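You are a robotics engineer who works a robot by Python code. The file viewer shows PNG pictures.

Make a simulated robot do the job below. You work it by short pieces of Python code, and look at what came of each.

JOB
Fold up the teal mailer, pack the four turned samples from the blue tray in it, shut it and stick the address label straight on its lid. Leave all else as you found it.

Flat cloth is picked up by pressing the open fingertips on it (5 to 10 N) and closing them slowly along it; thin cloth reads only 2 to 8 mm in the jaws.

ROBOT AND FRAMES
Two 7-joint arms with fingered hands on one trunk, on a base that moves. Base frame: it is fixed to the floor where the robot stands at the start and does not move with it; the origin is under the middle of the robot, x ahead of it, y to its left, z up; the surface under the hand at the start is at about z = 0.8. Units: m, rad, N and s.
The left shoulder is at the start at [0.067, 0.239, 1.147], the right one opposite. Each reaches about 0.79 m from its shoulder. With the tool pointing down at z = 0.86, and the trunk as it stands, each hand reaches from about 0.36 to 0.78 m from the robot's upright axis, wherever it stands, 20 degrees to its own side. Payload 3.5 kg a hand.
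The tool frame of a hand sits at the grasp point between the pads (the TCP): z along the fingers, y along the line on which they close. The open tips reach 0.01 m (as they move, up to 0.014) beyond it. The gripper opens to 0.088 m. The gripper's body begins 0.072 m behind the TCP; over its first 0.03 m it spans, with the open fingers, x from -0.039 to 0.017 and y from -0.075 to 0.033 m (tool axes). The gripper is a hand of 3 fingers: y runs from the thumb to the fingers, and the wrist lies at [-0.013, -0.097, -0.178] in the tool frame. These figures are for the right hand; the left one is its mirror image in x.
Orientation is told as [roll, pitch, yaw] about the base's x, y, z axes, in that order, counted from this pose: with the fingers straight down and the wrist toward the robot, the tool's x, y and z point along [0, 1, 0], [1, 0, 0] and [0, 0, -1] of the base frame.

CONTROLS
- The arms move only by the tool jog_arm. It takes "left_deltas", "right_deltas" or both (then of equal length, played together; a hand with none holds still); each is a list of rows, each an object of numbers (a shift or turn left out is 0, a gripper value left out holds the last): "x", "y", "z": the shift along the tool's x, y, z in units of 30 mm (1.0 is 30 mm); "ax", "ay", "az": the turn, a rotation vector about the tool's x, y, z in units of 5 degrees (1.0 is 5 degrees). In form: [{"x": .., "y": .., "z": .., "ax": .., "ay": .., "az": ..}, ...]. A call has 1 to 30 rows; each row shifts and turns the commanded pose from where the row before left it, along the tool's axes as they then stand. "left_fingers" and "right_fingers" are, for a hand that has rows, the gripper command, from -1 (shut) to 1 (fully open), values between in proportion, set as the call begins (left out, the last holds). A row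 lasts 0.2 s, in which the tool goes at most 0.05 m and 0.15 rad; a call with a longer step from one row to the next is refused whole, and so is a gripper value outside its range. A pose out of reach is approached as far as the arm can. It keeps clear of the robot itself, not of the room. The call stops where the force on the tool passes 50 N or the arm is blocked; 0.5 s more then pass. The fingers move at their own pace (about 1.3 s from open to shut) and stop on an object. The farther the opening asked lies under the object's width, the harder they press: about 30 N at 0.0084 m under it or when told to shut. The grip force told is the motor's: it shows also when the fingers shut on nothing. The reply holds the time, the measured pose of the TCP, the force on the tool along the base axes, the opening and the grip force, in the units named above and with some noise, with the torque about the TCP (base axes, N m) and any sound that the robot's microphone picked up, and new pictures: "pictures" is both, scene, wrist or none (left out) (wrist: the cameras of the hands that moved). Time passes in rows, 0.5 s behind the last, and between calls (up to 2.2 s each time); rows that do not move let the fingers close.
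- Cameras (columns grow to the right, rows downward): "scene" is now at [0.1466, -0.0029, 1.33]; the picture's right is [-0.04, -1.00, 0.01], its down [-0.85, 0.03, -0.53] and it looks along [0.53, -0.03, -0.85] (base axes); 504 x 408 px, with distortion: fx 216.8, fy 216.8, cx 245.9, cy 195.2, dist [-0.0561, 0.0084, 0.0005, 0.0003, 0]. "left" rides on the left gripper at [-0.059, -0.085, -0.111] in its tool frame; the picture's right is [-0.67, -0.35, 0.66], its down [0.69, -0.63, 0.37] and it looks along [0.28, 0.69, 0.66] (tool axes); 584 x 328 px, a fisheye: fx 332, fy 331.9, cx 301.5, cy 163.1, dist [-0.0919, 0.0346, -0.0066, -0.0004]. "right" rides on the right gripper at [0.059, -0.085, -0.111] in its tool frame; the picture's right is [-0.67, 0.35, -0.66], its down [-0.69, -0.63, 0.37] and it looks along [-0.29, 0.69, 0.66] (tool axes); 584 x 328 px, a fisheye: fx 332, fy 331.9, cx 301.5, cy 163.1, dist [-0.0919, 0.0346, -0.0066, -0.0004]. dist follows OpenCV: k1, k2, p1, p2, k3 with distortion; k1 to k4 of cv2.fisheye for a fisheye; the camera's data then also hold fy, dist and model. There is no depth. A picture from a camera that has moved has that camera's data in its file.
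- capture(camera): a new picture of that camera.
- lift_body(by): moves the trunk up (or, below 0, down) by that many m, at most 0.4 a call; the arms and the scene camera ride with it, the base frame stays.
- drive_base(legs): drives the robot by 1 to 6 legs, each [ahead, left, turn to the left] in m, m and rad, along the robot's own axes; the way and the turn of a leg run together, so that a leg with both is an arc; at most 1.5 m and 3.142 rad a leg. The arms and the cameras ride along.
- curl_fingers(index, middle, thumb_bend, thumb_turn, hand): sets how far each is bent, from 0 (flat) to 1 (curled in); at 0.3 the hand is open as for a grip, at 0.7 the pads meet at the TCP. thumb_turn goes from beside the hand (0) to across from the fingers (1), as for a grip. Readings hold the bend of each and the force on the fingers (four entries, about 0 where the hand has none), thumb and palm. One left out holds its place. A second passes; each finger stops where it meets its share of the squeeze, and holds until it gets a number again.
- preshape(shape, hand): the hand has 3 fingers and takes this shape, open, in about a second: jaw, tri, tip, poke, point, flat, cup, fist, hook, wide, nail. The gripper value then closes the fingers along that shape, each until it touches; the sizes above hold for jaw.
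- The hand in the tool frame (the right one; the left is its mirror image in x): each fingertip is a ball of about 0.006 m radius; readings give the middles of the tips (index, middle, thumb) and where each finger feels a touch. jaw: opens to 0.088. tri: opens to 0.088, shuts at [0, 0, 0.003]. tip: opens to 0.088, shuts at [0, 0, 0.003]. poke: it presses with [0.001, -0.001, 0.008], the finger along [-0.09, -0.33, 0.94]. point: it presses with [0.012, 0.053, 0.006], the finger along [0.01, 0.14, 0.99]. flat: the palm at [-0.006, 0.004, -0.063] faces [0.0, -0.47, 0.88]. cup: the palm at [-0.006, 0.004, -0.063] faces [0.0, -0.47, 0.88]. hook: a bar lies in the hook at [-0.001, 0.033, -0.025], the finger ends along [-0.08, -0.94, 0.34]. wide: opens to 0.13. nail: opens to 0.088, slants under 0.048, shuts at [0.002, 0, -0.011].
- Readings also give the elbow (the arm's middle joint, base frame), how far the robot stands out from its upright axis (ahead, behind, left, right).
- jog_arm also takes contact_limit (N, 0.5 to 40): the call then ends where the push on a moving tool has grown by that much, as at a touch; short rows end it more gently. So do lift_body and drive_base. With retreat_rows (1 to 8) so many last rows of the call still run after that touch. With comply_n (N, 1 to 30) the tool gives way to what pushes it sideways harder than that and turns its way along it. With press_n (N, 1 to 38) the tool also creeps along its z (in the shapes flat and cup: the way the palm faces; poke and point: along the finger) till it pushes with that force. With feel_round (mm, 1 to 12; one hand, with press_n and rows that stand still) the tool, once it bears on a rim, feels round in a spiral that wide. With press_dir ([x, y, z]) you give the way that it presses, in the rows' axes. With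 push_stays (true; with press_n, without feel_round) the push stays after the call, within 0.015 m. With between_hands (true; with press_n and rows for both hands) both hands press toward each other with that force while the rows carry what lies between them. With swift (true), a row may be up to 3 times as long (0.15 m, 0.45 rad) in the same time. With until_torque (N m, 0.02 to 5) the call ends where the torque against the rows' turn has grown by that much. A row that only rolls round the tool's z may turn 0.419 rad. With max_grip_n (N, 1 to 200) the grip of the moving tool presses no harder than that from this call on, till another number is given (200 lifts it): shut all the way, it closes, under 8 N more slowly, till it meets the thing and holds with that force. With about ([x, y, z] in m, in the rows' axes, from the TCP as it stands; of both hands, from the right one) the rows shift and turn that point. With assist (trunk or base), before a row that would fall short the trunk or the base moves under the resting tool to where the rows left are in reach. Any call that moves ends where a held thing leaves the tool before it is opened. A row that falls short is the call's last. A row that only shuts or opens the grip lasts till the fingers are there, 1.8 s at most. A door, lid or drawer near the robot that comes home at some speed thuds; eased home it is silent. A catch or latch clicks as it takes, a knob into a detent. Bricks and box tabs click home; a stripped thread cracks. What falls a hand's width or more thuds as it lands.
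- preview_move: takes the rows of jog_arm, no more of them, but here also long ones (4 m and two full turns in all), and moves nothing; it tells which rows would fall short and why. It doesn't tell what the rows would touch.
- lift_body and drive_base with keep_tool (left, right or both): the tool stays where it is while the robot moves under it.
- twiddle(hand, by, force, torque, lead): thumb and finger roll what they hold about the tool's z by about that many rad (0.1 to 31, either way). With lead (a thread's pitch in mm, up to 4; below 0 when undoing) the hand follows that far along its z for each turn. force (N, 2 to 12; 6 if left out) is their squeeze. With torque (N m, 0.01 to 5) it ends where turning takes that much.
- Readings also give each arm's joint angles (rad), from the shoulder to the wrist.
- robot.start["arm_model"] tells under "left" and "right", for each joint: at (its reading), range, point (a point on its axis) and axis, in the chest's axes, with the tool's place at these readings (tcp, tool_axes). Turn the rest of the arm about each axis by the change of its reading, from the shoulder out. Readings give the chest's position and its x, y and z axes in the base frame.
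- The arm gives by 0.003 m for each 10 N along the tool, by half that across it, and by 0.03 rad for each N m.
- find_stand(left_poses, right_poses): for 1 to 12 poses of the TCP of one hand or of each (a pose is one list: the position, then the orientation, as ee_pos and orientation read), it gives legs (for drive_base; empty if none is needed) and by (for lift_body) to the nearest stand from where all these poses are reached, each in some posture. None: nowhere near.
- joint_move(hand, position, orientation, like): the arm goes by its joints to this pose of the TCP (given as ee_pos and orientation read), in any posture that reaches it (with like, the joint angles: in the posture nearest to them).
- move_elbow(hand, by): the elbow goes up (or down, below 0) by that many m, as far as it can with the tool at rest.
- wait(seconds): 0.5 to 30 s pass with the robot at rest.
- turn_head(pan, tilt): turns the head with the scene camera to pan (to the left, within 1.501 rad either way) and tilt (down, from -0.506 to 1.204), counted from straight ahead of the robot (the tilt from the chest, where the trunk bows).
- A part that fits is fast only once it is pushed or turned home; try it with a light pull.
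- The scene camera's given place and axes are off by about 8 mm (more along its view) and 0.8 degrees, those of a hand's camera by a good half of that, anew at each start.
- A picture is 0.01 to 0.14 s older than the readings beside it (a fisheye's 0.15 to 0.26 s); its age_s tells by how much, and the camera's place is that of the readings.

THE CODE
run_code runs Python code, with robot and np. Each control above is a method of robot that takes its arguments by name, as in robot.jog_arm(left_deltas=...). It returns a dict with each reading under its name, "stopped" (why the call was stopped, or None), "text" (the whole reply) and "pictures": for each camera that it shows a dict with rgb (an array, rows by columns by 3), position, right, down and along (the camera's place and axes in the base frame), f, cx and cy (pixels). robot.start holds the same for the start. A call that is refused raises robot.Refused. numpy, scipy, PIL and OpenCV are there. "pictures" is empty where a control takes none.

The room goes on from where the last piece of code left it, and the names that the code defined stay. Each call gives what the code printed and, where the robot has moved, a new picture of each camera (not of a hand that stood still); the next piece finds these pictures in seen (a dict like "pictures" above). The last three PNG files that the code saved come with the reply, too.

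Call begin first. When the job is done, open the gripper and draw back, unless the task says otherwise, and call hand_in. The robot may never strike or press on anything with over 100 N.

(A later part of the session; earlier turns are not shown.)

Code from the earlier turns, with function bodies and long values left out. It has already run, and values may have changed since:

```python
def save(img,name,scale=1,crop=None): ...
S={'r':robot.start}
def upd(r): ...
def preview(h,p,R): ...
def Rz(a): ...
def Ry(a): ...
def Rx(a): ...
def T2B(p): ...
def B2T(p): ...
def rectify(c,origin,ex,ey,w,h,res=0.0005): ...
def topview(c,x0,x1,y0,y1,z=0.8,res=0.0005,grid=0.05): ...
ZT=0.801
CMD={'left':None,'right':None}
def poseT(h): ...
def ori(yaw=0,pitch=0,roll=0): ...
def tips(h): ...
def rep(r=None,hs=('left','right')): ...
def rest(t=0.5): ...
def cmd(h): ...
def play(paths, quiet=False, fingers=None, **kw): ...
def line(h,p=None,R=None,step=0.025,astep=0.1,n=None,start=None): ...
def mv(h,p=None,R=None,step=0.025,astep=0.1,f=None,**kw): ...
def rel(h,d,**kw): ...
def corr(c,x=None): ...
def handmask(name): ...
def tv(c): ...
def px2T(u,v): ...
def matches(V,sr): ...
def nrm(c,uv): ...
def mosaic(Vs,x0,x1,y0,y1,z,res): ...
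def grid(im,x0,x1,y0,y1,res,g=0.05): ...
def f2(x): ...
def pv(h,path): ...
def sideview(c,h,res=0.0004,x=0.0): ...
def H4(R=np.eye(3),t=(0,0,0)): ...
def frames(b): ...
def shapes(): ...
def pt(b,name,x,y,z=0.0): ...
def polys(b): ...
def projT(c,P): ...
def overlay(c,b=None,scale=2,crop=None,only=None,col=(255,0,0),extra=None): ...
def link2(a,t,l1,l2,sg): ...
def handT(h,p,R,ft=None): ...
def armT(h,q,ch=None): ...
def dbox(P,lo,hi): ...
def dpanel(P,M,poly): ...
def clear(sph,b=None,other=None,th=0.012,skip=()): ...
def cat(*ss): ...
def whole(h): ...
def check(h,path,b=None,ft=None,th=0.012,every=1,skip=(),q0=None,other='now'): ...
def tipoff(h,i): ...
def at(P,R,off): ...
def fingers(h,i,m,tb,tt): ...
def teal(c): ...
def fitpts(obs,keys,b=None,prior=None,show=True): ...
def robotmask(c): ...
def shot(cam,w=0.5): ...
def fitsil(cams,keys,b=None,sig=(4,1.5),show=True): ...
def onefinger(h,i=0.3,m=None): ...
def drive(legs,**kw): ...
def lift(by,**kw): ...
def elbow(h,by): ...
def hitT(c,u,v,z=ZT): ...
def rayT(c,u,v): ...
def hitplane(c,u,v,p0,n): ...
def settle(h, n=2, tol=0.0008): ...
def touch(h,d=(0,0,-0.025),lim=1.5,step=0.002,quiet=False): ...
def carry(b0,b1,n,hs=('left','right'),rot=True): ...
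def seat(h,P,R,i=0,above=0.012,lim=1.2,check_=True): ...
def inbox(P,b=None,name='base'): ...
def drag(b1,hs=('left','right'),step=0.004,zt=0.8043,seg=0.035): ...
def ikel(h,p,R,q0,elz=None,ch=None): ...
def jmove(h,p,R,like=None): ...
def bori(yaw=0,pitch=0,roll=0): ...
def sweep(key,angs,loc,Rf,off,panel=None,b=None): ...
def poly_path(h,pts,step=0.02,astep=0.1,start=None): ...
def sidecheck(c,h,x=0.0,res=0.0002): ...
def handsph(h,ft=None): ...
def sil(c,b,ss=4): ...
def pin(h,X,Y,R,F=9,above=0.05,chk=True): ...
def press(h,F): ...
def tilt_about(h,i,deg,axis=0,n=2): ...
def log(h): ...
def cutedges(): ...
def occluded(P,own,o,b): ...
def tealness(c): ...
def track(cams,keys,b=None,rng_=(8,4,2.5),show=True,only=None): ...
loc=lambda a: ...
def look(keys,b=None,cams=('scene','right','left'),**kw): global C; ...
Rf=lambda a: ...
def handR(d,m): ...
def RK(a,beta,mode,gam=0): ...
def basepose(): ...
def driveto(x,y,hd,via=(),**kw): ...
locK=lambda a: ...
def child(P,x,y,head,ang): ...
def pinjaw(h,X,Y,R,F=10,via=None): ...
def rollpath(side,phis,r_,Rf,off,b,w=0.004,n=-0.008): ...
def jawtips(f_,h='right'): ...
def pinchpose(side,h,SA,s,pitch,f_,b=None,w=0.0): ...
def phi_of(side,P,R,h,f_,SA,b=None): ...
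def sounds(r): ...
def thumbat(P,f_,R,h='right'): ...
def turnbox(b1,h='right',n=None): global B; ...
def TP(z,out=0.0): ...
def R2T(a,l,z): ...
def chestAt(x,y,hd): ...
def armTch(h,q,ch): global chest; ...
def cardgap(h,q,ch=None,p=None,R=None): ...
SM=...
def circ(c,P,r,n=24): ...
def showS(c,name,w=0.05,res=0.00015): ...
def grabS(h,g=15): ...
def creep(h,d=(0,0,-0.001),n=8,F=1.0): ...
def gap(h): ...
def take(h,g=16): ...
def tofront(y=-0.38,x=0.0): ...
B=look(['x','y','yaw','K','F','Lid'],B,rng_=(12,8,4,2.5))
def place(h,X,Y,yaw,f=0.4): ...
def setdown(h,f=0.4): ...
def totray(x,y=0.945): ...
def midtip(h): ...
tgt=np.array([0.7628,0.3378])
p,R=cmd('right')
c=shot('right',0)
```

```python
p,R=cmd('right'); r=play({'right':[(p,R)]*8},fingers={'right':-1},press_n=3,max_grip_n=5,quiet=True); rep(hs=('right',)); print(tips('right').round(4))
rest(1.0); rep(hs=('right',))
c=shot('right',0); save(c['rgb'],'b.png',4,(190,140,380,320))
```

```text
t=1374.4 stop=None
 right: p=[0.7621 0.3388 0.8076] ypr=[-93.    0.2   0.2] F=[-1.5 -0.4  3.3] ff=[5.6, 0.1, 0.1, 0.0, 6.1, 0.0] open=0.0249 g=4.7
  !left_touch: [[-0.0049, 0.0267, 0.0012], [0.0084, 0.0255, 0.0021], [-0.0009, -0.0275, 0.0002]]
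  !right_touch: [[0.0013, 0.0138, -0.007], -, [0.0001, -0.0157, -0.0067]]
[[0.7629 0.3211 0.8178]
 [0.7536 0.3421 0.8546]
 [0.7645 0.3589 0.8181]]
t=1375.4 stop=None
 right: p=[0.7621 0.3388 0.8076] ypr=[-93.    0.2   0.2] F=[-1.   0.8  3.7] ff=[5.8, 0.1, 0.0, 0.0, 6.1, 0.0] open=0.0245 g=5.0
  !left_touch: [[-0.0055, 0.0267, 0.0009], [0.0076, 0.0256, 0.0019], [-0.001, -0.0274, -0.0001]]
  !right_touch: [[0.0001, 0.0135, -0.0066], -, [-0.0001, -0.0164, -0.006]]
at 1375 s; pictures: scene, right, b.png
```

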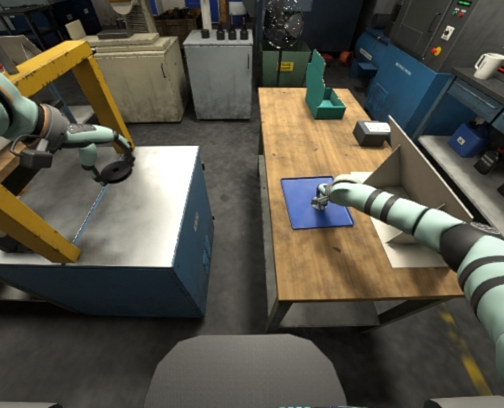

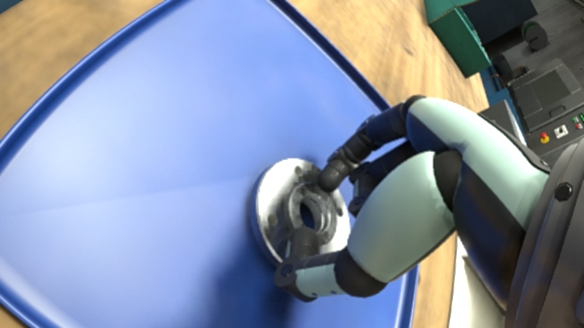

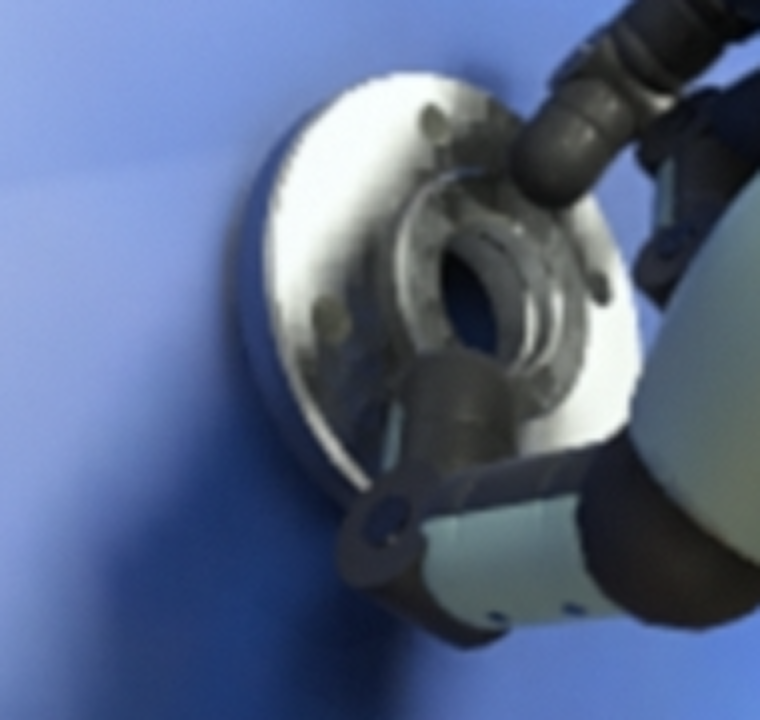

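```python
r=rel('right',(0,0,0.012),step=0.006,quiet=True); rest(1.0); rep(hs=('right',))
c=shot('right',0); save(c['rgb'],'b.png',4,(190,140,380,320))
```

```text
t=1376.9 stop=stopped in row 3 (right hand): the held thing left the tool; the commanded pose is now the measured one
 right: p=[0.7628 0.3372 0.8174] ypr=[-93.    0.2   0.2] F=[-0.4 -0.3 -1.1] ff=[0.1, 0.0, 0.0, 0.0, 0.1, 0.1] open=0.0133 g=0.0
  !left_touch: [[-0.0056, 0.0252, 0.0013], [0.008, 0.0263, 0.0028], [0.0006, -0.0288, 0.0004]]
t=1378.0 stop=None
 right: p=[0.7628 0.3373 0.8172] ypr=[-93.    0.2   0.2] F=[-0.1  0.4  0.1] ff=[0.1, 0.0, 0.1, 0.0, 0.1, 0.0] open=0.0 g=5.0
  !left_touch: [[-0.0053, 0.0256, 0.0009], [0.0076, 0.0263, 0.0018], [-0.0002, -0.0276, -0.0006]]
at 1378 s; pictures: scene, right, b.png
```

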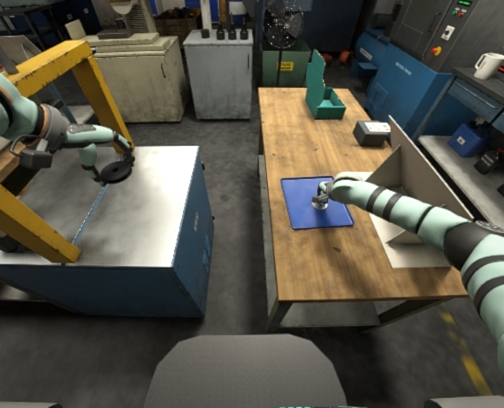

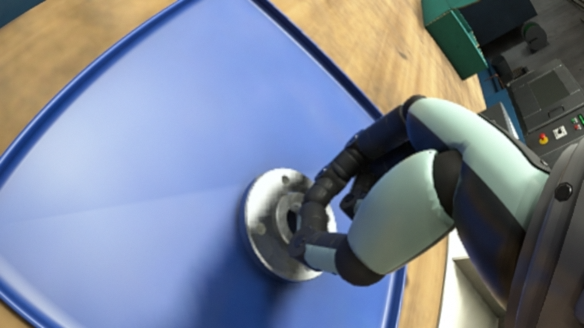

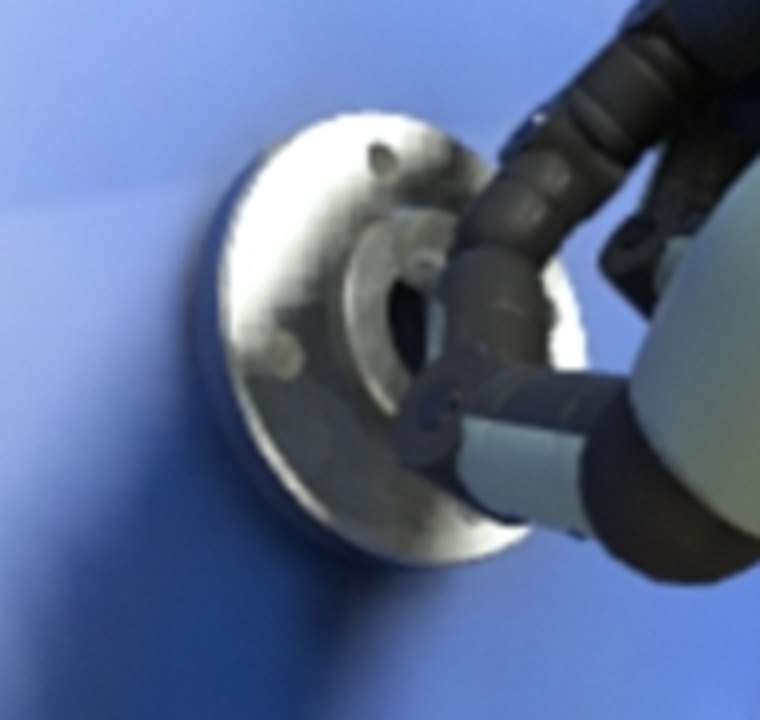

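```python
mv('right',(0.764,0.3375,ZT+0.05),ori(-93,-0.8,0),step=0.008,quiet=True)
upd(robot.preshape(shape='jaw',hand='right')); CMD['right']=None
p,R=cmd('right'); play({'right':[(p,R)]*5},fingers={'right':0.55},max_grip_n=20,quiet=True); rest()
mv('right',(0.764,0.3375,ZT+0.024),ori(-93,-0.8,0),step=0.005,quiet=True)
SM['flange']=[0.764,0.3375,0.0095,0.057]
c=shot('right'); save(showS(c,'flange'),'a.png'); rep(hs=('right',)); print(tips('right').round(4))
```

```text
t=1384.5 stop=None
 right: p=[0.7641 0.3381 0.827 ] ypr=[-93.   -0.8   0.1] F=[-0.8  0.4  0.2] ff=[0.1, 0.1, 0.0, 0.0, 0.0, 0.0] open=0.0712 g=0.0
  !left_touch: [[-0.0048, 0.0262, 0.0015], [0.0077, 0.0262, 0.0019], [0.0011, -0.028, -0.0001]]
[[0.7673 0.298  0.8236]
 [0.753  0.2987 0.8243]
 [0.7659 0.3792 0.8233]]
at 1385 s; pictures: scene, right, a.png
```

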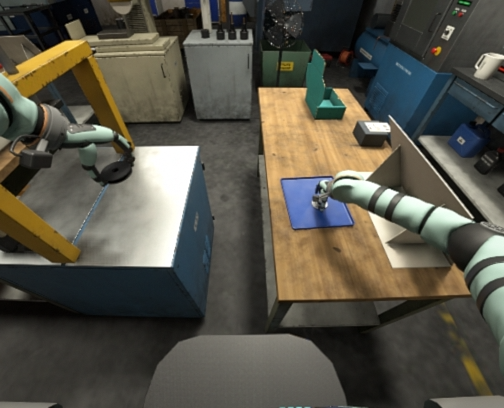

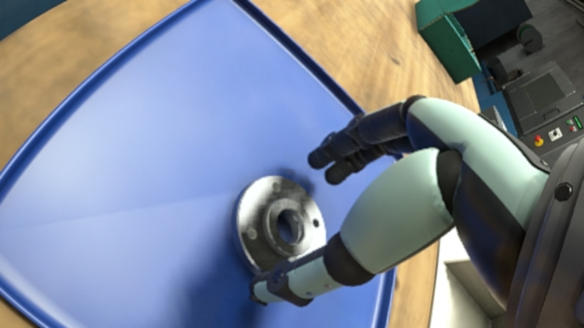

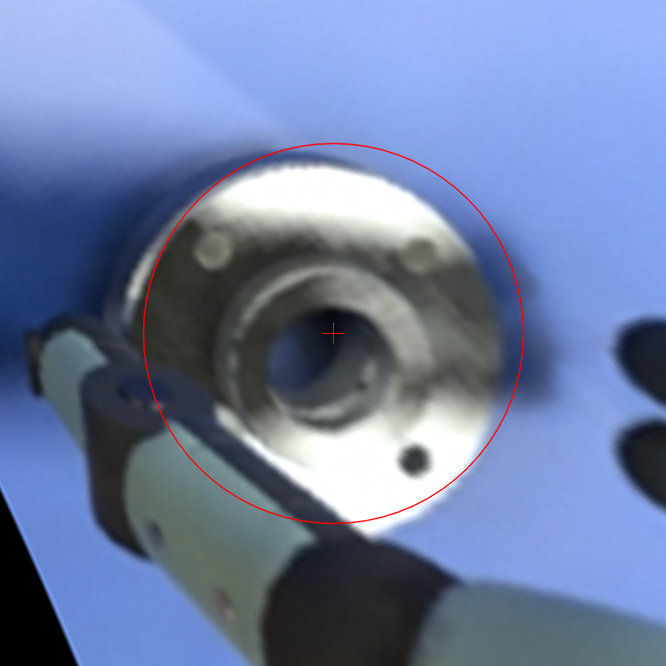

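```python
mv('right',(0.7622,0.340,ZT+0.014),step=0.003,quiet=True)
p,R=cmd('right'); r=play({'right':[(p,R)]*6},press_n=4,quiet=True); rep(hs=('right',)); print(tips('right').round(4))
p,R=cmd('right'); r=play({'right':[(p,R)]*10},fingers={'right':0.0},press_n=4,max_grip_n=10,quiet=True); rep(hs=('right',)); print(tips('right').round(4),S['r']['right_fingertips'])
rest(1.0); rep(hs=('right',)); print(S['r']['right_fingertips'])
c=shot('right',0); save(c['rgb'],'b.png',4,(200,130,390,320))
```

```text
t=1387.3 stop=None
 right: p=[0.7615 0.3382 0.8139] ypr=[-93.1  -0.6   0.1] F=[-1.3 -0.6  4.1] ff=[0.1, 3.1, 0.0, 0.0, 1.0, 0.1] open=0.0668 g=0.1
  !left_touch: [[-0.0041, 0.0259, 0.0014], [0.0081, 0.026, 0.0028], [-0.0007, -0.0283, -0.0004]]
  !right_touch: [-, [-0.0077, 0.0392, 0.0103], [0.0026, -0.0434, 0.0087]]
[[0.7644 0.2983 0.811 ]
 [0.7502 0.3003 0.8116]
 [0.7641 0.3779 0.8103]]
t=1389.9 stop=None
 right: p=[0.7619 0.3379 0.814 ] ypr=[-93.1  -0.5   0.1] F=[0.9 0.2 4.3] ff=[5.5, 3.4, 0.1, 0.0, 11.8, 0.0] open=0.0517 g=9.5
  !left_touch: [[-0.0052, 0.0264, 0.0012], [0.0078, 0.026, 0.0021], [-0.0002, -0.0283, -0.0001]]
  !right_touch: [[0.0048, 0.027, 0.0042], [-0.0083, 0.027, 0.0041], [0.001, -0.0316, 0.0053]]
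[[0.7648 0.3062 0.8113]
 [0.7509 0.3074 0.8115]
 [0.7637 0.3726 0.8109]] [[0.0047, 0.0315, 0.003], [-0.0093, 0.031, 0.0028], [0.0, -0.0348, 0.0028]]
t=1390.9 stop=None
 right: p=[0.7619 0.3379 0.814 ] ypr=[-93.1  -0.5   0.1] F=[0.5 0.8 4.3] ff=[5.6, 3.4, 0.1, 0.0, 11.8, 0.1] open=0.0517 g=9.7
  !left_touch: [[-0.005, 0.0257, 0.0006], [0.0086, 0.0262, 0.0023], [0.0001, -0.0278, -0.0002]]
  !right_touch: [[0.0051, 0.027, 0.0035], [-0.0082, 0.0267, 0.0047], [0.0006, -0.033, 0.0056]]
[[0.0047, 0.0315, 0.003], [-0.0093, 0.031, 0.0028], [0.0, -0.0348, 0.0028]]
at 1391 s; pictures: scene, right, b.png
```

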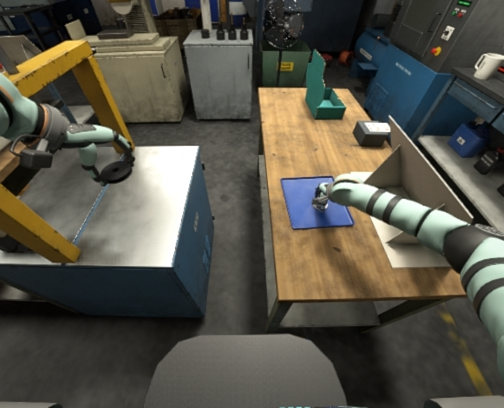

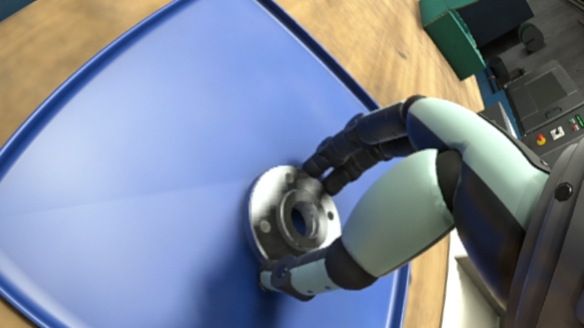

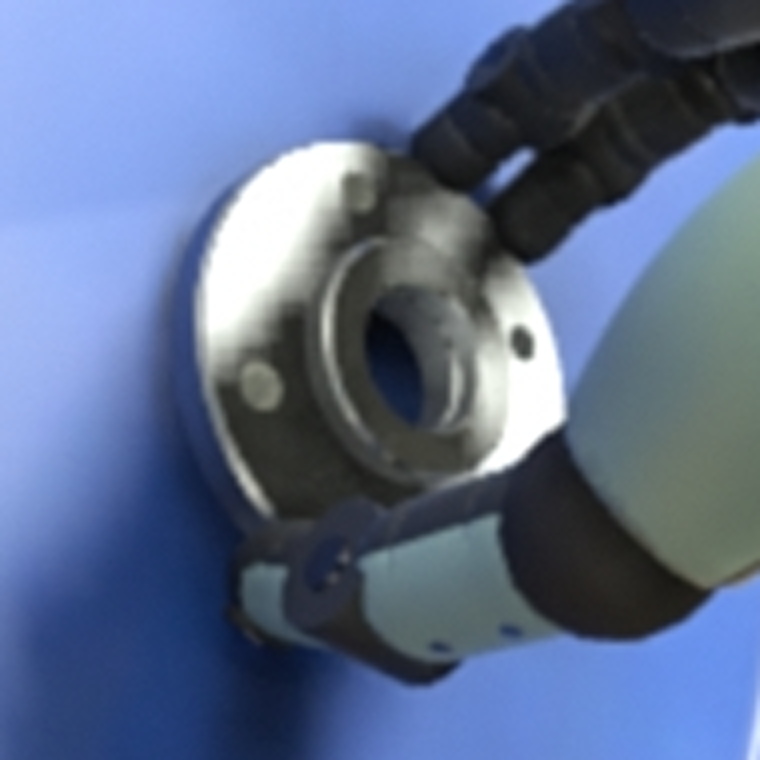

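```python
r=rel('right',(0,0,0.009),step=0.002,quiet=True); rest(1.0); rep(hs=('right',)); print(S['r']['right_fingertips'])
if S['r']['right_opening']>0.046:
    for i in range(3):
        rest(8); print(S['r']['right_opening'],S['r']['right_touch'],S['r']['right_fingertips'],S['r']['right_finger forces'],S['r']['right_contact_force'])
c=shot('right',0); save(c['rgb'],'b.png',4,(200,130,390,320))
```

```text
t=1392.7 stop=stopped in row 5 (right hand): the held thing left the tool; the commanded pose is now the measured one
 right: p=[0.7612 0.3393 0.821 ] ypr=[-93.1  -0.9   0.1] F=[-0.5  0.9  0.9] ff=[0.0, 0.1, 0.0, 0.0, 0.0, 0.0] open=0.0438 g=0.0
  !left_touch: [[-0.005, 0.0268, 0.0007], [0.009, 0.0259, 0.0026], [-0.0005, -0.028, 0.0009]]
t=1393.7 stop=None
 right: p=[0.7613 0.3393 0.821 ] ypr=[-93.1  -0.9   0.1] F=[-0.4 -1.1  0. ] ff=[0.0, 0.1, 0.1, 0.0, 0.0, 0.1] open=0.0438 g=0.0
  !left_touch: [[-0.0047, 0.0272, 0.0013], [0.0086, 0.0254, 0.0024], [0.0, -0.029, -0.0005]]
[[0.0049, 0.0276, 0.0033], [-0.0087, 0.0273, 0.0027], [-0.0002, -0.0282, 0.0019]]
at 1394 s; pictures: scene, right, b.png
```

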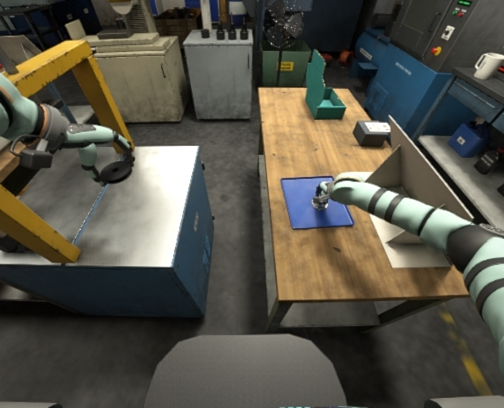

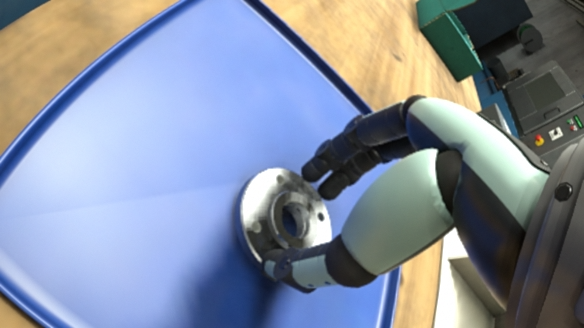

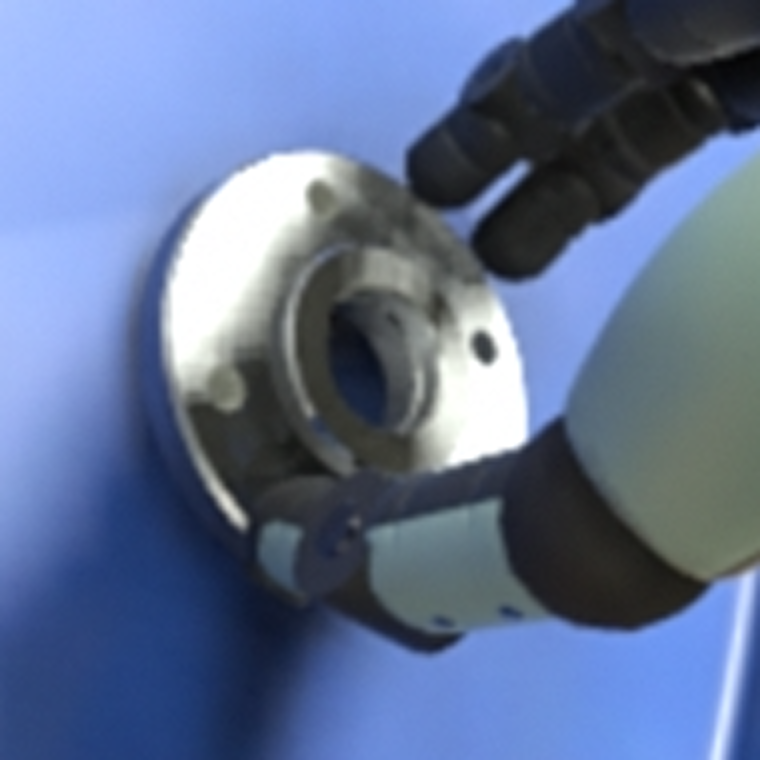

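```python
mv('right',(0.7622,0.340,ZT+0.024),ori(-93,-0.8,0),step=0.005,f=0.55,max_grip_n=20,quiet=True); rest(1.0)
SM['flange']=[0.761,0.340,0.0095,0.057]
c=shot('right'); save(showS(c,'flange'),'a.png'); rep(hs=('right',))
```

```text
t=1395.8 stop=None
 right: p=[0.7606 0.3406 0.8253] ypr=[-93.1  -0.9   0.1] F=[-0.1 -0.1 -0.7] ff=[0.1, 0.0, 0.0, 0.0, 0.0, 0.1] open=0.0674 g=0.1
  !left_touch: [[-0.0048, 0.0257, 0.0006], [0.0074, 0.0265, 0.0019], [-0.0001, -0.0282, -0.0003]]
at 1396 s; pictures: scene, right, a.png
```

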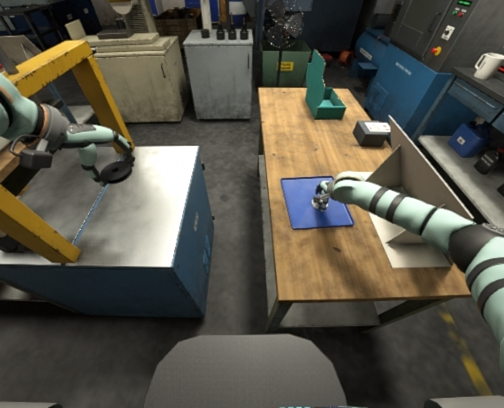

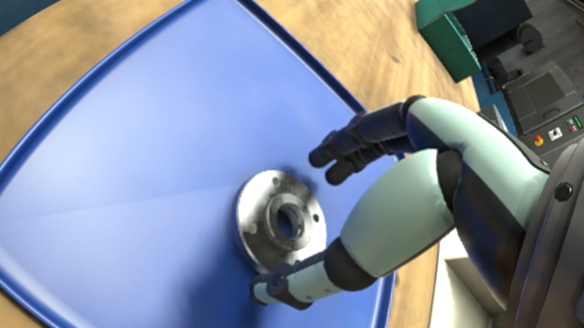

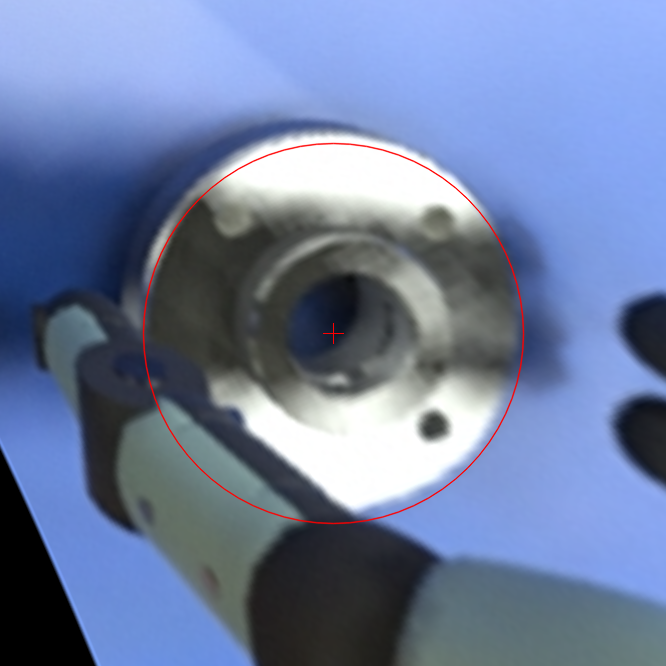

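```python
def st(h='right',n=3):
    T=[];Z=[]
    for i in range(n):
        r=rest(); T.append([t if t is not None and len(t)==3 else [np.nan]*3 for t in (r.get(h+'_touch') or [None]*3)]); Z.append(tips(h)[:,2]-ZT)
    print('touch',np.nanmean(np.array(T,float),0).round(4).tolist(),'\n tips',r[h+'_fingertips'],'z',np.mean(Z,0).round(4),'ff',r[h+'_finger forces'],'F',r[h+'_contact_force'],'open',r[h+'_opening'])
mv('right',(0.7645,0.340,ZT+0.014),step=0.003,quiet=True)
p,R=cmd('right'); r=play({'right':[(p,R)]*6},press_n=4,quiet=True)
p,R=cmd('right'); r=play({'right':[(p,R)]*10},fingers={'right':-0.2},press_n=4,max_grip_n=7,quiet=True); print(S['r']['right_touch']); st()
p,R=cmd('right'); r=play({'right':[(p,R)]*10},press_n=22,quiet=True); st()
c=shot('right',0); save(c['rgb'],'b.png',4,(200,130,390,320))
```

```text
[[0.0042, 0.0248, 0.0038], [-0.0081, 0.0253, 0.0049], [-0.0008, -0.0345, 0.0053]]
touch [[0.0039, 0.0249, 0.0041], [-0.0078, 0.026, 0.0047], [0.0001, -0.0342, 0.0049]] 
 tips [[0.0056, 0.029, 0.0035], [-0.0086, 0.0298, 0.0031], [-0.0002, -0.0366, 0.0039]] z [0.0102 0.0106 0.0089] ff [3.0, 3.0, 0.0, 0.0, 8.2, 0.1] F [-0.8, -0.3, 3.9] open 0.0526
touch [[0.0058, 0.0274, 0.0063], [-0.0079, 0.0272, 0.0073], [0.0023, -0.038, 0.007]] 
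 tips [[0.0056, 0.029, 0.0035], [-0.0097, 0.0291, 0.003], [-0.0009, -0.0356, 0.0018]] z [0.009  0.0095 0.0099] ff [5.7, 6.3, 0.0, 0.0, 20.1, 0.1] F [-0.5, -1.3, 22.6] open 0.0516
at 1406 s; pictures: scene, right, b.png
```

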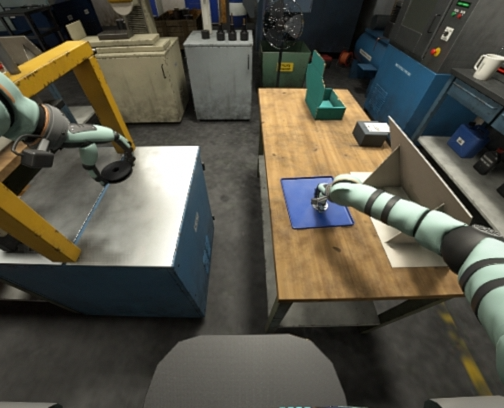

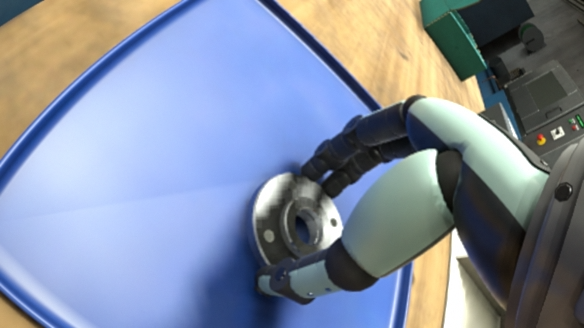

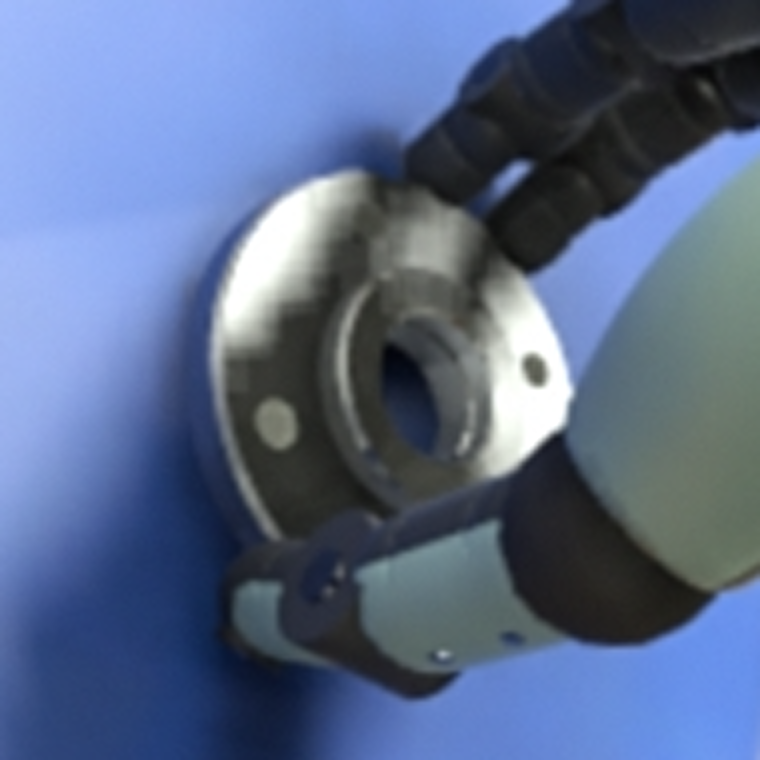

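```python
p,R=cmd('right'); r=play({'right':[(p,R)]*6},fingers={'right':-0.25},press_n=22,max_grip_n=12,quiet=True); st(n=2)
for i in range(7):
    r=rel('right',(0,0,0.0025),quiet=True); st(n=1)
    if S['r']['right_opening']<0.045: break
c=shot('right',0); save(c['rgb'],'b.png',4,(200,130,390,320))
```

```text
touch [[0.0052, 0.024, 0.0049], [-0.0078, 0.0259, 0.007], [0.0005, -0.0384, 0.0064]] 
 tips [[0.0047, 0.0269, 0.0037], [-0.0097, 0.0291, 0.003], [-0.0007, -0.0352, 0.002]] z [0.0093 0.0099 0.0104] ff [8.6, 7.2, 0.1, 0.0, 24.0, 0.0] F [-1.5, -2.3, 21.3] open 0.0506
touch [[0.0047, 0.0234, 0.0042], [-0.0084, 0.0259, 0.0057], [0.0, -0.0366, 0.0062]] 
 tips [[0.0055, 0.0262, 0.0025], [-0.0099, 0.0281, 0.0024], [-0.0016, -0.0368, 0.0017]] z [0.0105 0.0107 0.0108] ff [7.1, 7.1, 0.0, 0.0, 20.9, 0.0] F [-0.1, -1.4, 15.5] open 0.0502
touch [[0.0048, 0.0234, 0.003], [-0.0091, 0.0261, 0.0045], [0.0004, -0.0362, 0.0049]] 
 tips [[0.0055, 0.0262, 0.0025], [-0.0099, 0.0281, 0.0024], [-0.0016, -0.0368, 0.0017]] z [0.0106 0.0107 0.0107] ff [6.8, 5.9, 0.0, 0.1, 18.5, 0.0] F [0.6, -1.6, 10.7] open 0.05
touch [[0.0054, 0.0232, 0.0045], [-0.0097, 0.0256, 0.0036], [-0.0002, -0.035, 0.0048]] 
 tips [[0.0061, 0.0271, 0.0023], [-0.0104, 0.0286, 0.0028], [-0.0011, -0.0354, 0.0022]] z [0.0111 0.0106 0.0103] ff [7.2, 4.9, 0.0, 0.1, 15.8, 0.0] F [0.5, -0.5, 7.2] open 0.0501
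touch [[0.0048, 0.0234, 0.0038], [-0.0096, 0.0247, 0.0047], [-0.0015, -0.0329, 0.004]] 
 tips [[0.0061, 0.0271, 0.0023], [-0.0104, 0.0286, 0.0028], [-0.0011, -0.0354, 0.0022]] z [0.0116 0.0111 0.0108] ff [6.9, 4.1, 0.0, 0.0, 13.0, 0.0] F [1.6, -0.1, 3.0] open 0.0501
touch [[0.0019, 0.0237, 0.0083], [-0.0081, 0.0258, 0.009], [-0.0025, -0.0313, 0.0083]] 
 tips [[0.0042, 0.0231, 0.0033], [-0.009, 0.0257, 0.0033], [-0.001, -0.0303, 0.0033]] z [0.0141 0.0141 0.0132] ff [5.2, 1.7, 0.0, 0.0, 8.3, 0.1] F [-0.1, 0.8, 9.1] open 0.0418
at 1414 s; pictures: scene, right, b.png
```

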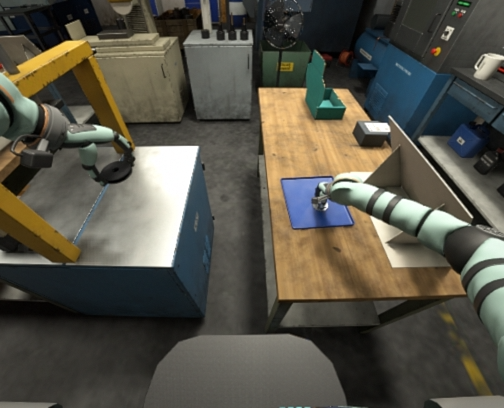

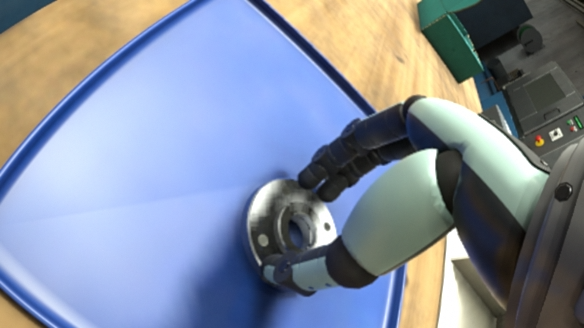

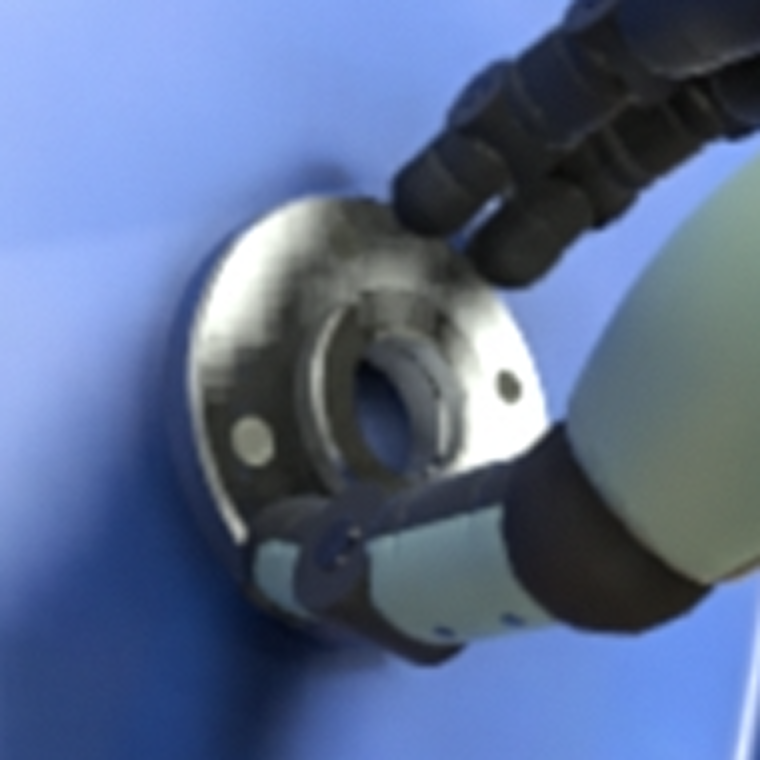

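```python
mv('right',(0.763,0.335,ZT+0.05),ori(-93,0,0),step=0.005,quiet=True)
upd(robot.preshape(shape='tip',hand='right')); CMD['right']=None
p,R=cmd('right'); play({'right':[(p,R)]*5},fingers={'right':-0.36},max_grip_n=20,quiet=True); rest()
print(S['r']['right_fingertips'],S['r']['right_opening'],S['r']['right_bend'])
mv('right',(0.740,0.33,ZT+0.03),ori(-93,0,0),step=0.005,quiet=True)
SM['flange']=[0.763,0.340,0.0135,0.0173]
c=shot('right'); save(showS(c,'flange'),'a.png'); save(c['rgb'],'b.png',4,(180,130,390,320)); rep(hs=('right',)); print(tips('right').round(4))
```

```text
t=1414.9 stop=stopped in row 5 (right hand): the held thing left the tool; the commanded pose is now the measured one
 right: p=[0.763  0.3388 0.8249] ypr=[-92.9  -0.7   0. ] F=[-0.2  0.1  0.1] ff=[0.1, 0.0, 0.1, 0.0, 0.1, 0.1] open=0.0322 g=0.0
  !left_touch: [[-0.0052, 0.0261, 0.0012], [0.0078, 0.026, 0.0021], [0.0015, -0.0282, -0.0003]]
[[0.0002, 0.0202, 0.0031], [-0.0077, -0.0029, -0.0401], [0.0002, -0.0206, 0.0025]] 0.0268 [0.57, 0.93, 0.58, 1.0]
t=1420.9 stop=None
 right: p=[0.7387 0.3305 0.831 ] ypr=[-92.9  -0.1   0.1] F=[ 0.1  0.8 -0.5] ff=[0.0, 0.1, 0.0, 0.0, 0.0, 0.1] open=0.0268 g=0.2
  !left_touch: [[-0.0045, 0.0259, 0.0013], [0.0075, 0.0265, 0.0031], [0.0001, -0.0283, 0.0001]]
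[[0.7379 0.3103 0.8279]
 [0.7311 0.3339 0.8711]
 [0.7399 0.3511 0.8285]]
at 1421 s; pictures: scene, right, a.png, b.png
```

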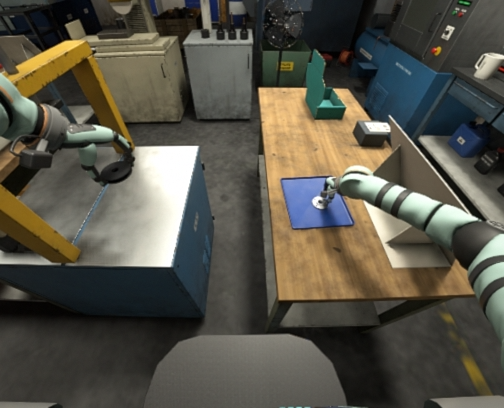

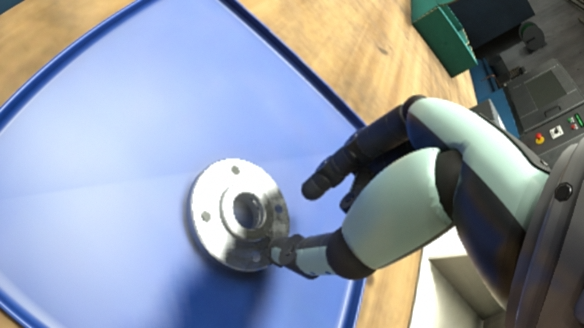

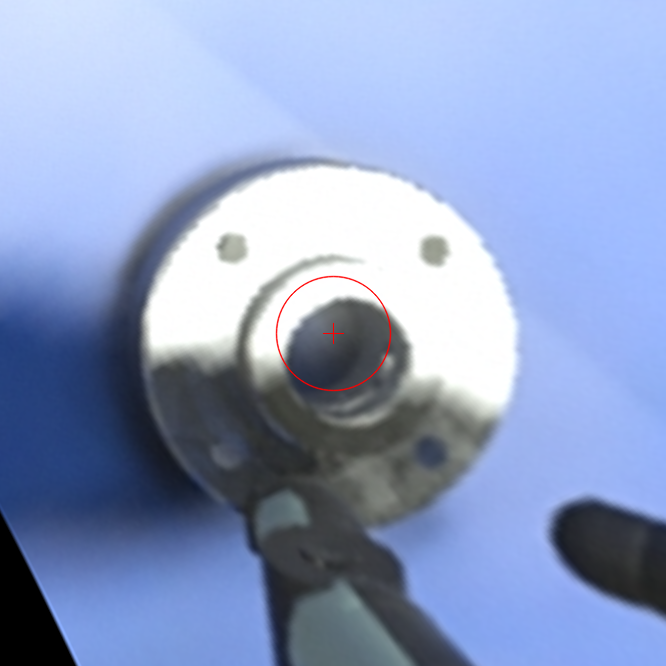

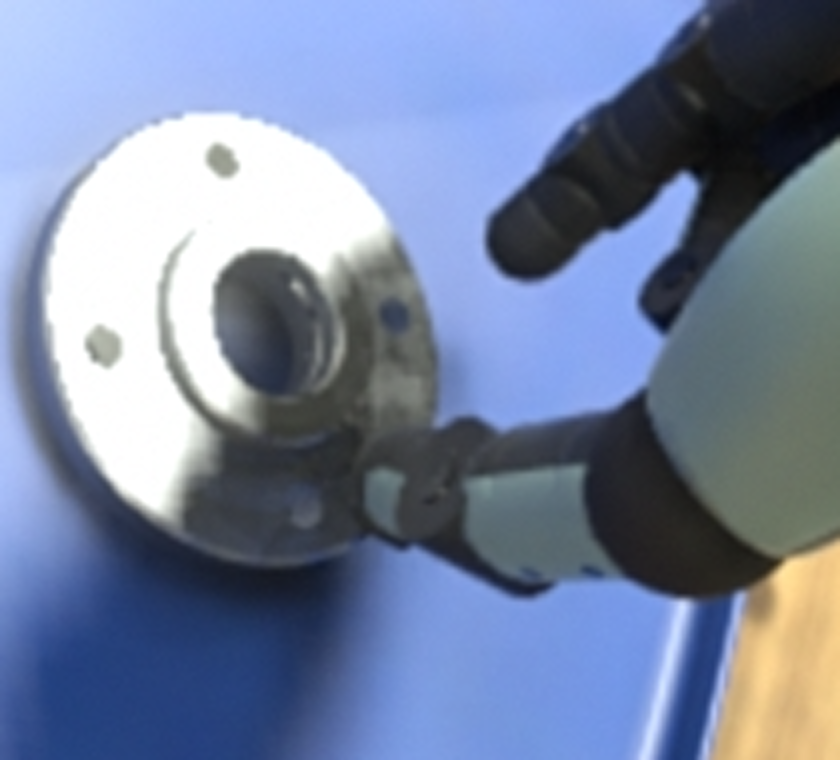

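```python
tgt=np.array([0.7593,0.3372]); R=ori(-93,0,0); o=np.array(S['r']['right_fingertips'][2])
p,_=at(np.r_[tgt,ZT+0.024],R,o); mv('right',p,R,step=0.004,quiet=True)
def bore(c):
    return showS(c,'flange',0.035,0.0001)
SM['flange']=[tgt[0],tgt[1],0.0135,0.0173]
c=shot('right'); m=np.mean([(rest(),tips('right')[2])[1] for k in range(3)],0); print(m.round(4))
save(bore(c),'a.png'); save(overlay(c,B,5,(200,170,370,310),only=(),extra=np.array([m,np.r_[m[:2],ZT+0.0135],tips('right')[0]])),'b.png')
```

```text
[0.7576 0.3362 0.8273]
at 1425 s; pictures: scene, right, a.png, b.png
```

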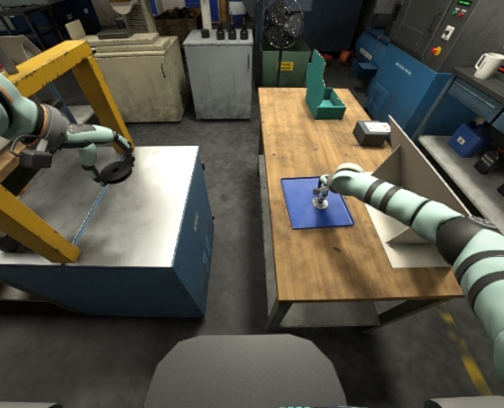

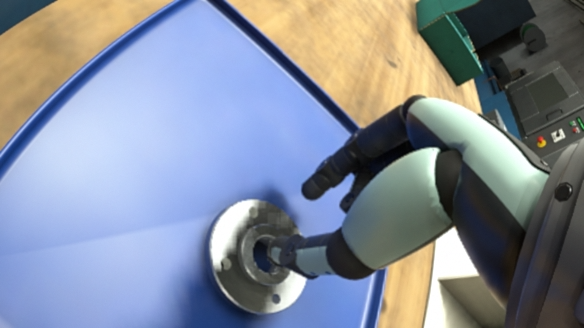

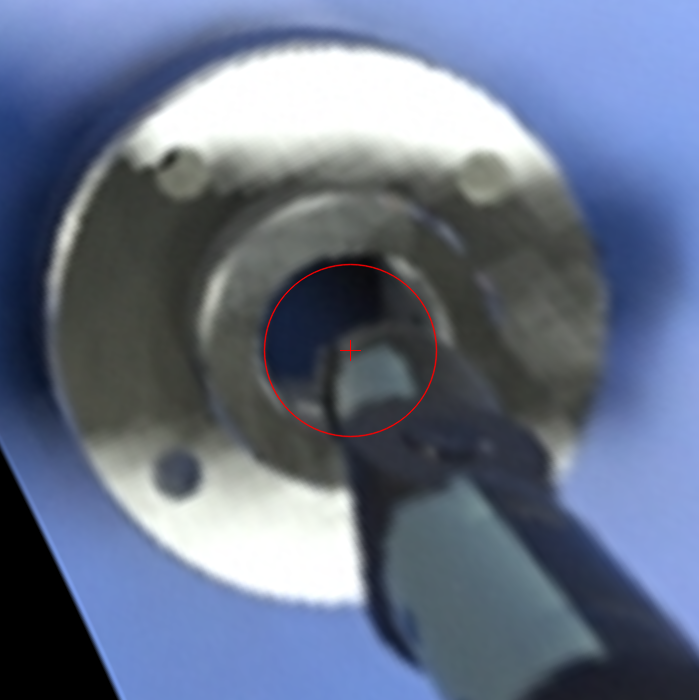

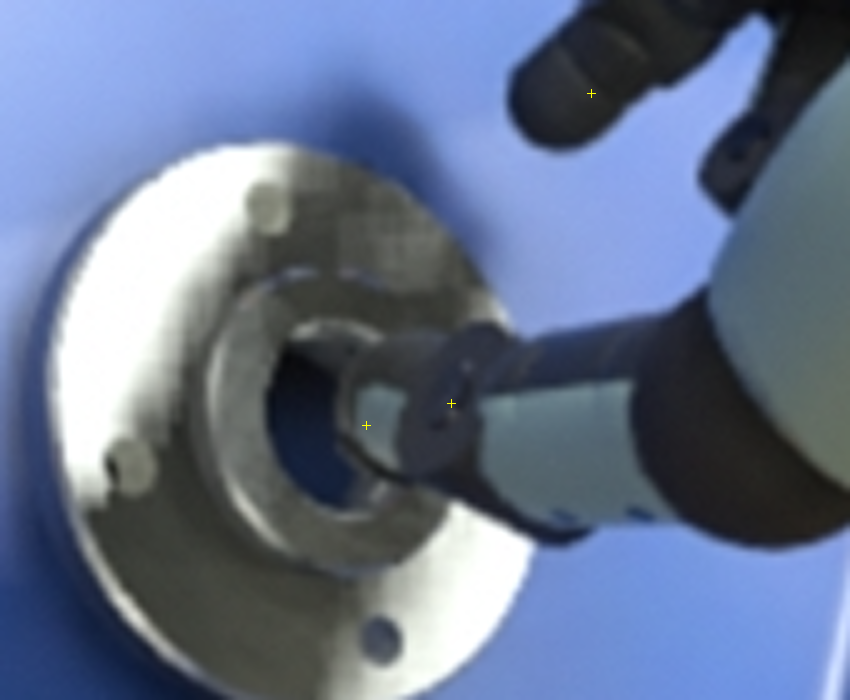

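```python
rel('right',(0.0005,0.0003,-0.006),step=0.002,quiet=True)
p,R=cmd('right'); r=play({'right':[(p,R)]*10},press_n=3,quiet=True); print(S['r']['right_touch']); rep(hs=('right',)); print(tips('right').round(4))
c=shot('right',0); save(c['rgb'],'b.png',5,(200,160,370,310))
```

```text
[[0.0033, 0.022, 0.0101], None, [0.0024, -0.0234, 0.0061]]
t=1427.8 stop=None
 right: p=[0.758  0.3173 0.8139] ypr=[-92.9  -0.1   0.1] F=[ 0.4 -2.   3.4] ff=[1.3, 0.1, 0.1, 0.0, 2.4, 0.1] open=0.0272 g=0.1
  !left_touch: [[-0.0044, 0.0261, 0.0005], [0.0079, 0.0257, 0.0021], [0.0003, -0.0278, 0.0002]]
  !right_touch: [[0.0033, 0.022, 0.0101], -, [0.0024, -0.0234, 0.0061]]
[[0.7572 0.2971 0.8108]
 [0.7504 0.3206 0.854 ]
 [0.759  0.3377 0.8108]]
at 1428 s; pictures: scene, right, b.png
```

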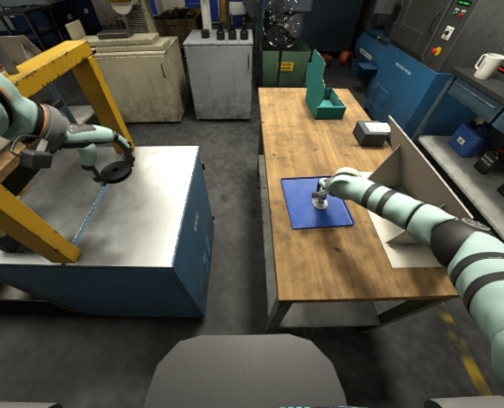

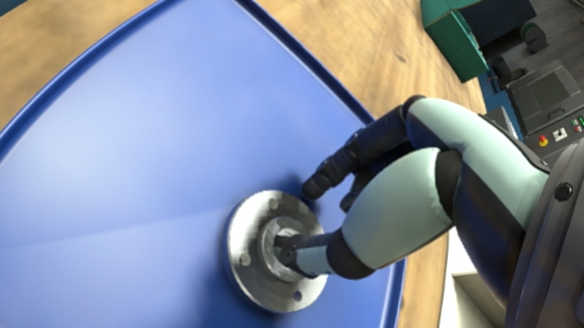

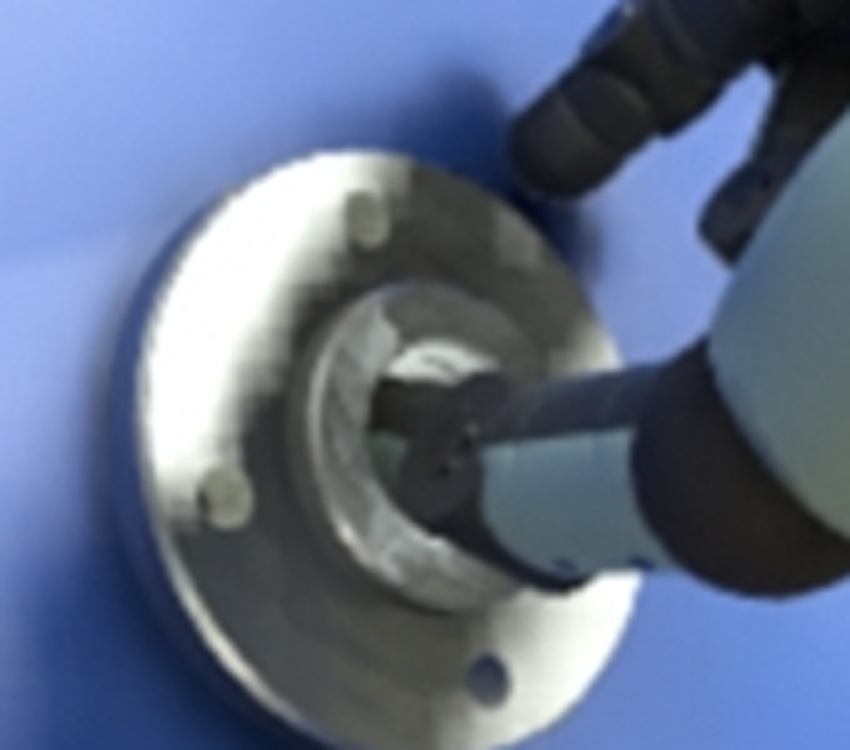

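```python
p,R=cmd('right'); r=play({'right':[(p,R)]*10},fingers={'right':-1},press_n=3,max_grip_n=8,quiet=True)
def st(h='right',n=2):
    for i in range(n):
        r=rest(); print(r.get(h+'_touch'),'tips',r[h+'_fingertips'][0],r[h+'_fingertips'][2],'z',(tips(h)[[0,2],2]-ZT).round(4),'ff',r[h+'_finger forces'],'F',r[h+'_contact_force'],'open',r[h+'_opening'])
st()
r=rel('right',(0,0,0.010),step=0.003,quiet=True); st()
c=shot('right',0); save(c['rgb'],'b.png',5,(200,160,370,310))
```

```text
[[0.0007, 0.0093, 0.0051], None, [0.0006, -0.0113, 0.0033]] tips [0.0014, 0.0118, 0.0036] [-0.0005, -0.0153, 0.0031] z [0.0097 0.0101] ff [8.2, 0.1, 0.1, 0.0, 7.7, 0.0] F [-1.3, -0.3, 2.5] open 0.0132
[[0.0011, 0.0089, 0.005], None, [0.0005, -0.0106, 0.0029]] tips [0.0014, 0.0118, 0.0036] [-0.0005, -0.0153, 0.0031] z [0.0097 0.0101] ff [8.2, 0.1, 0.0, 0.0, 7.6, 0.0] F [-1.6, -0.2, 1.9] open 0.0132
t=1432.6 stop=stopped in row 4 (right hand): the held thing left the tool; the commanded pose is now the measured one
 right: p=[0.7581 0.3179 0.8227] ypr=[-92.9  -0.1   0.1] F=[-0.3 -0.2 -0.3] ff=[1.0, 0.0, 0.0, 0.0, 0.1, 0.0] open=0.0002 g=2.7
  !left_touch: [[-0.0049, 0.0265, 0.0017], [0.0089, 0.0263, 0.0016], [0.0006, -0.0278, -0.0001]]
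  !right_touch: [[0.0016, 0.001, 0.0065], -, -]
None tips [0.0014, 0.0016, 0.0032] [-0.0002, -0.0047, 0.0015] z [0.0189 0.0206] ff [0.0, 0.0, 0.0, 0.0, 0.1, 0.0] F [0.5, -1.0, 1.0] open 0.0002
None tips [0.002, -0.0007, 0.0019] [-0.0009, -0.0062, 0.0023] z [0.0198 0.0194] ff [0.0, 0.0, 0.0, 0.1, 0.0, 0.0] F [-0.2, -0.4, 0.2] open 0.0002
at 1434 s; pictures: scene, right, b.png
```

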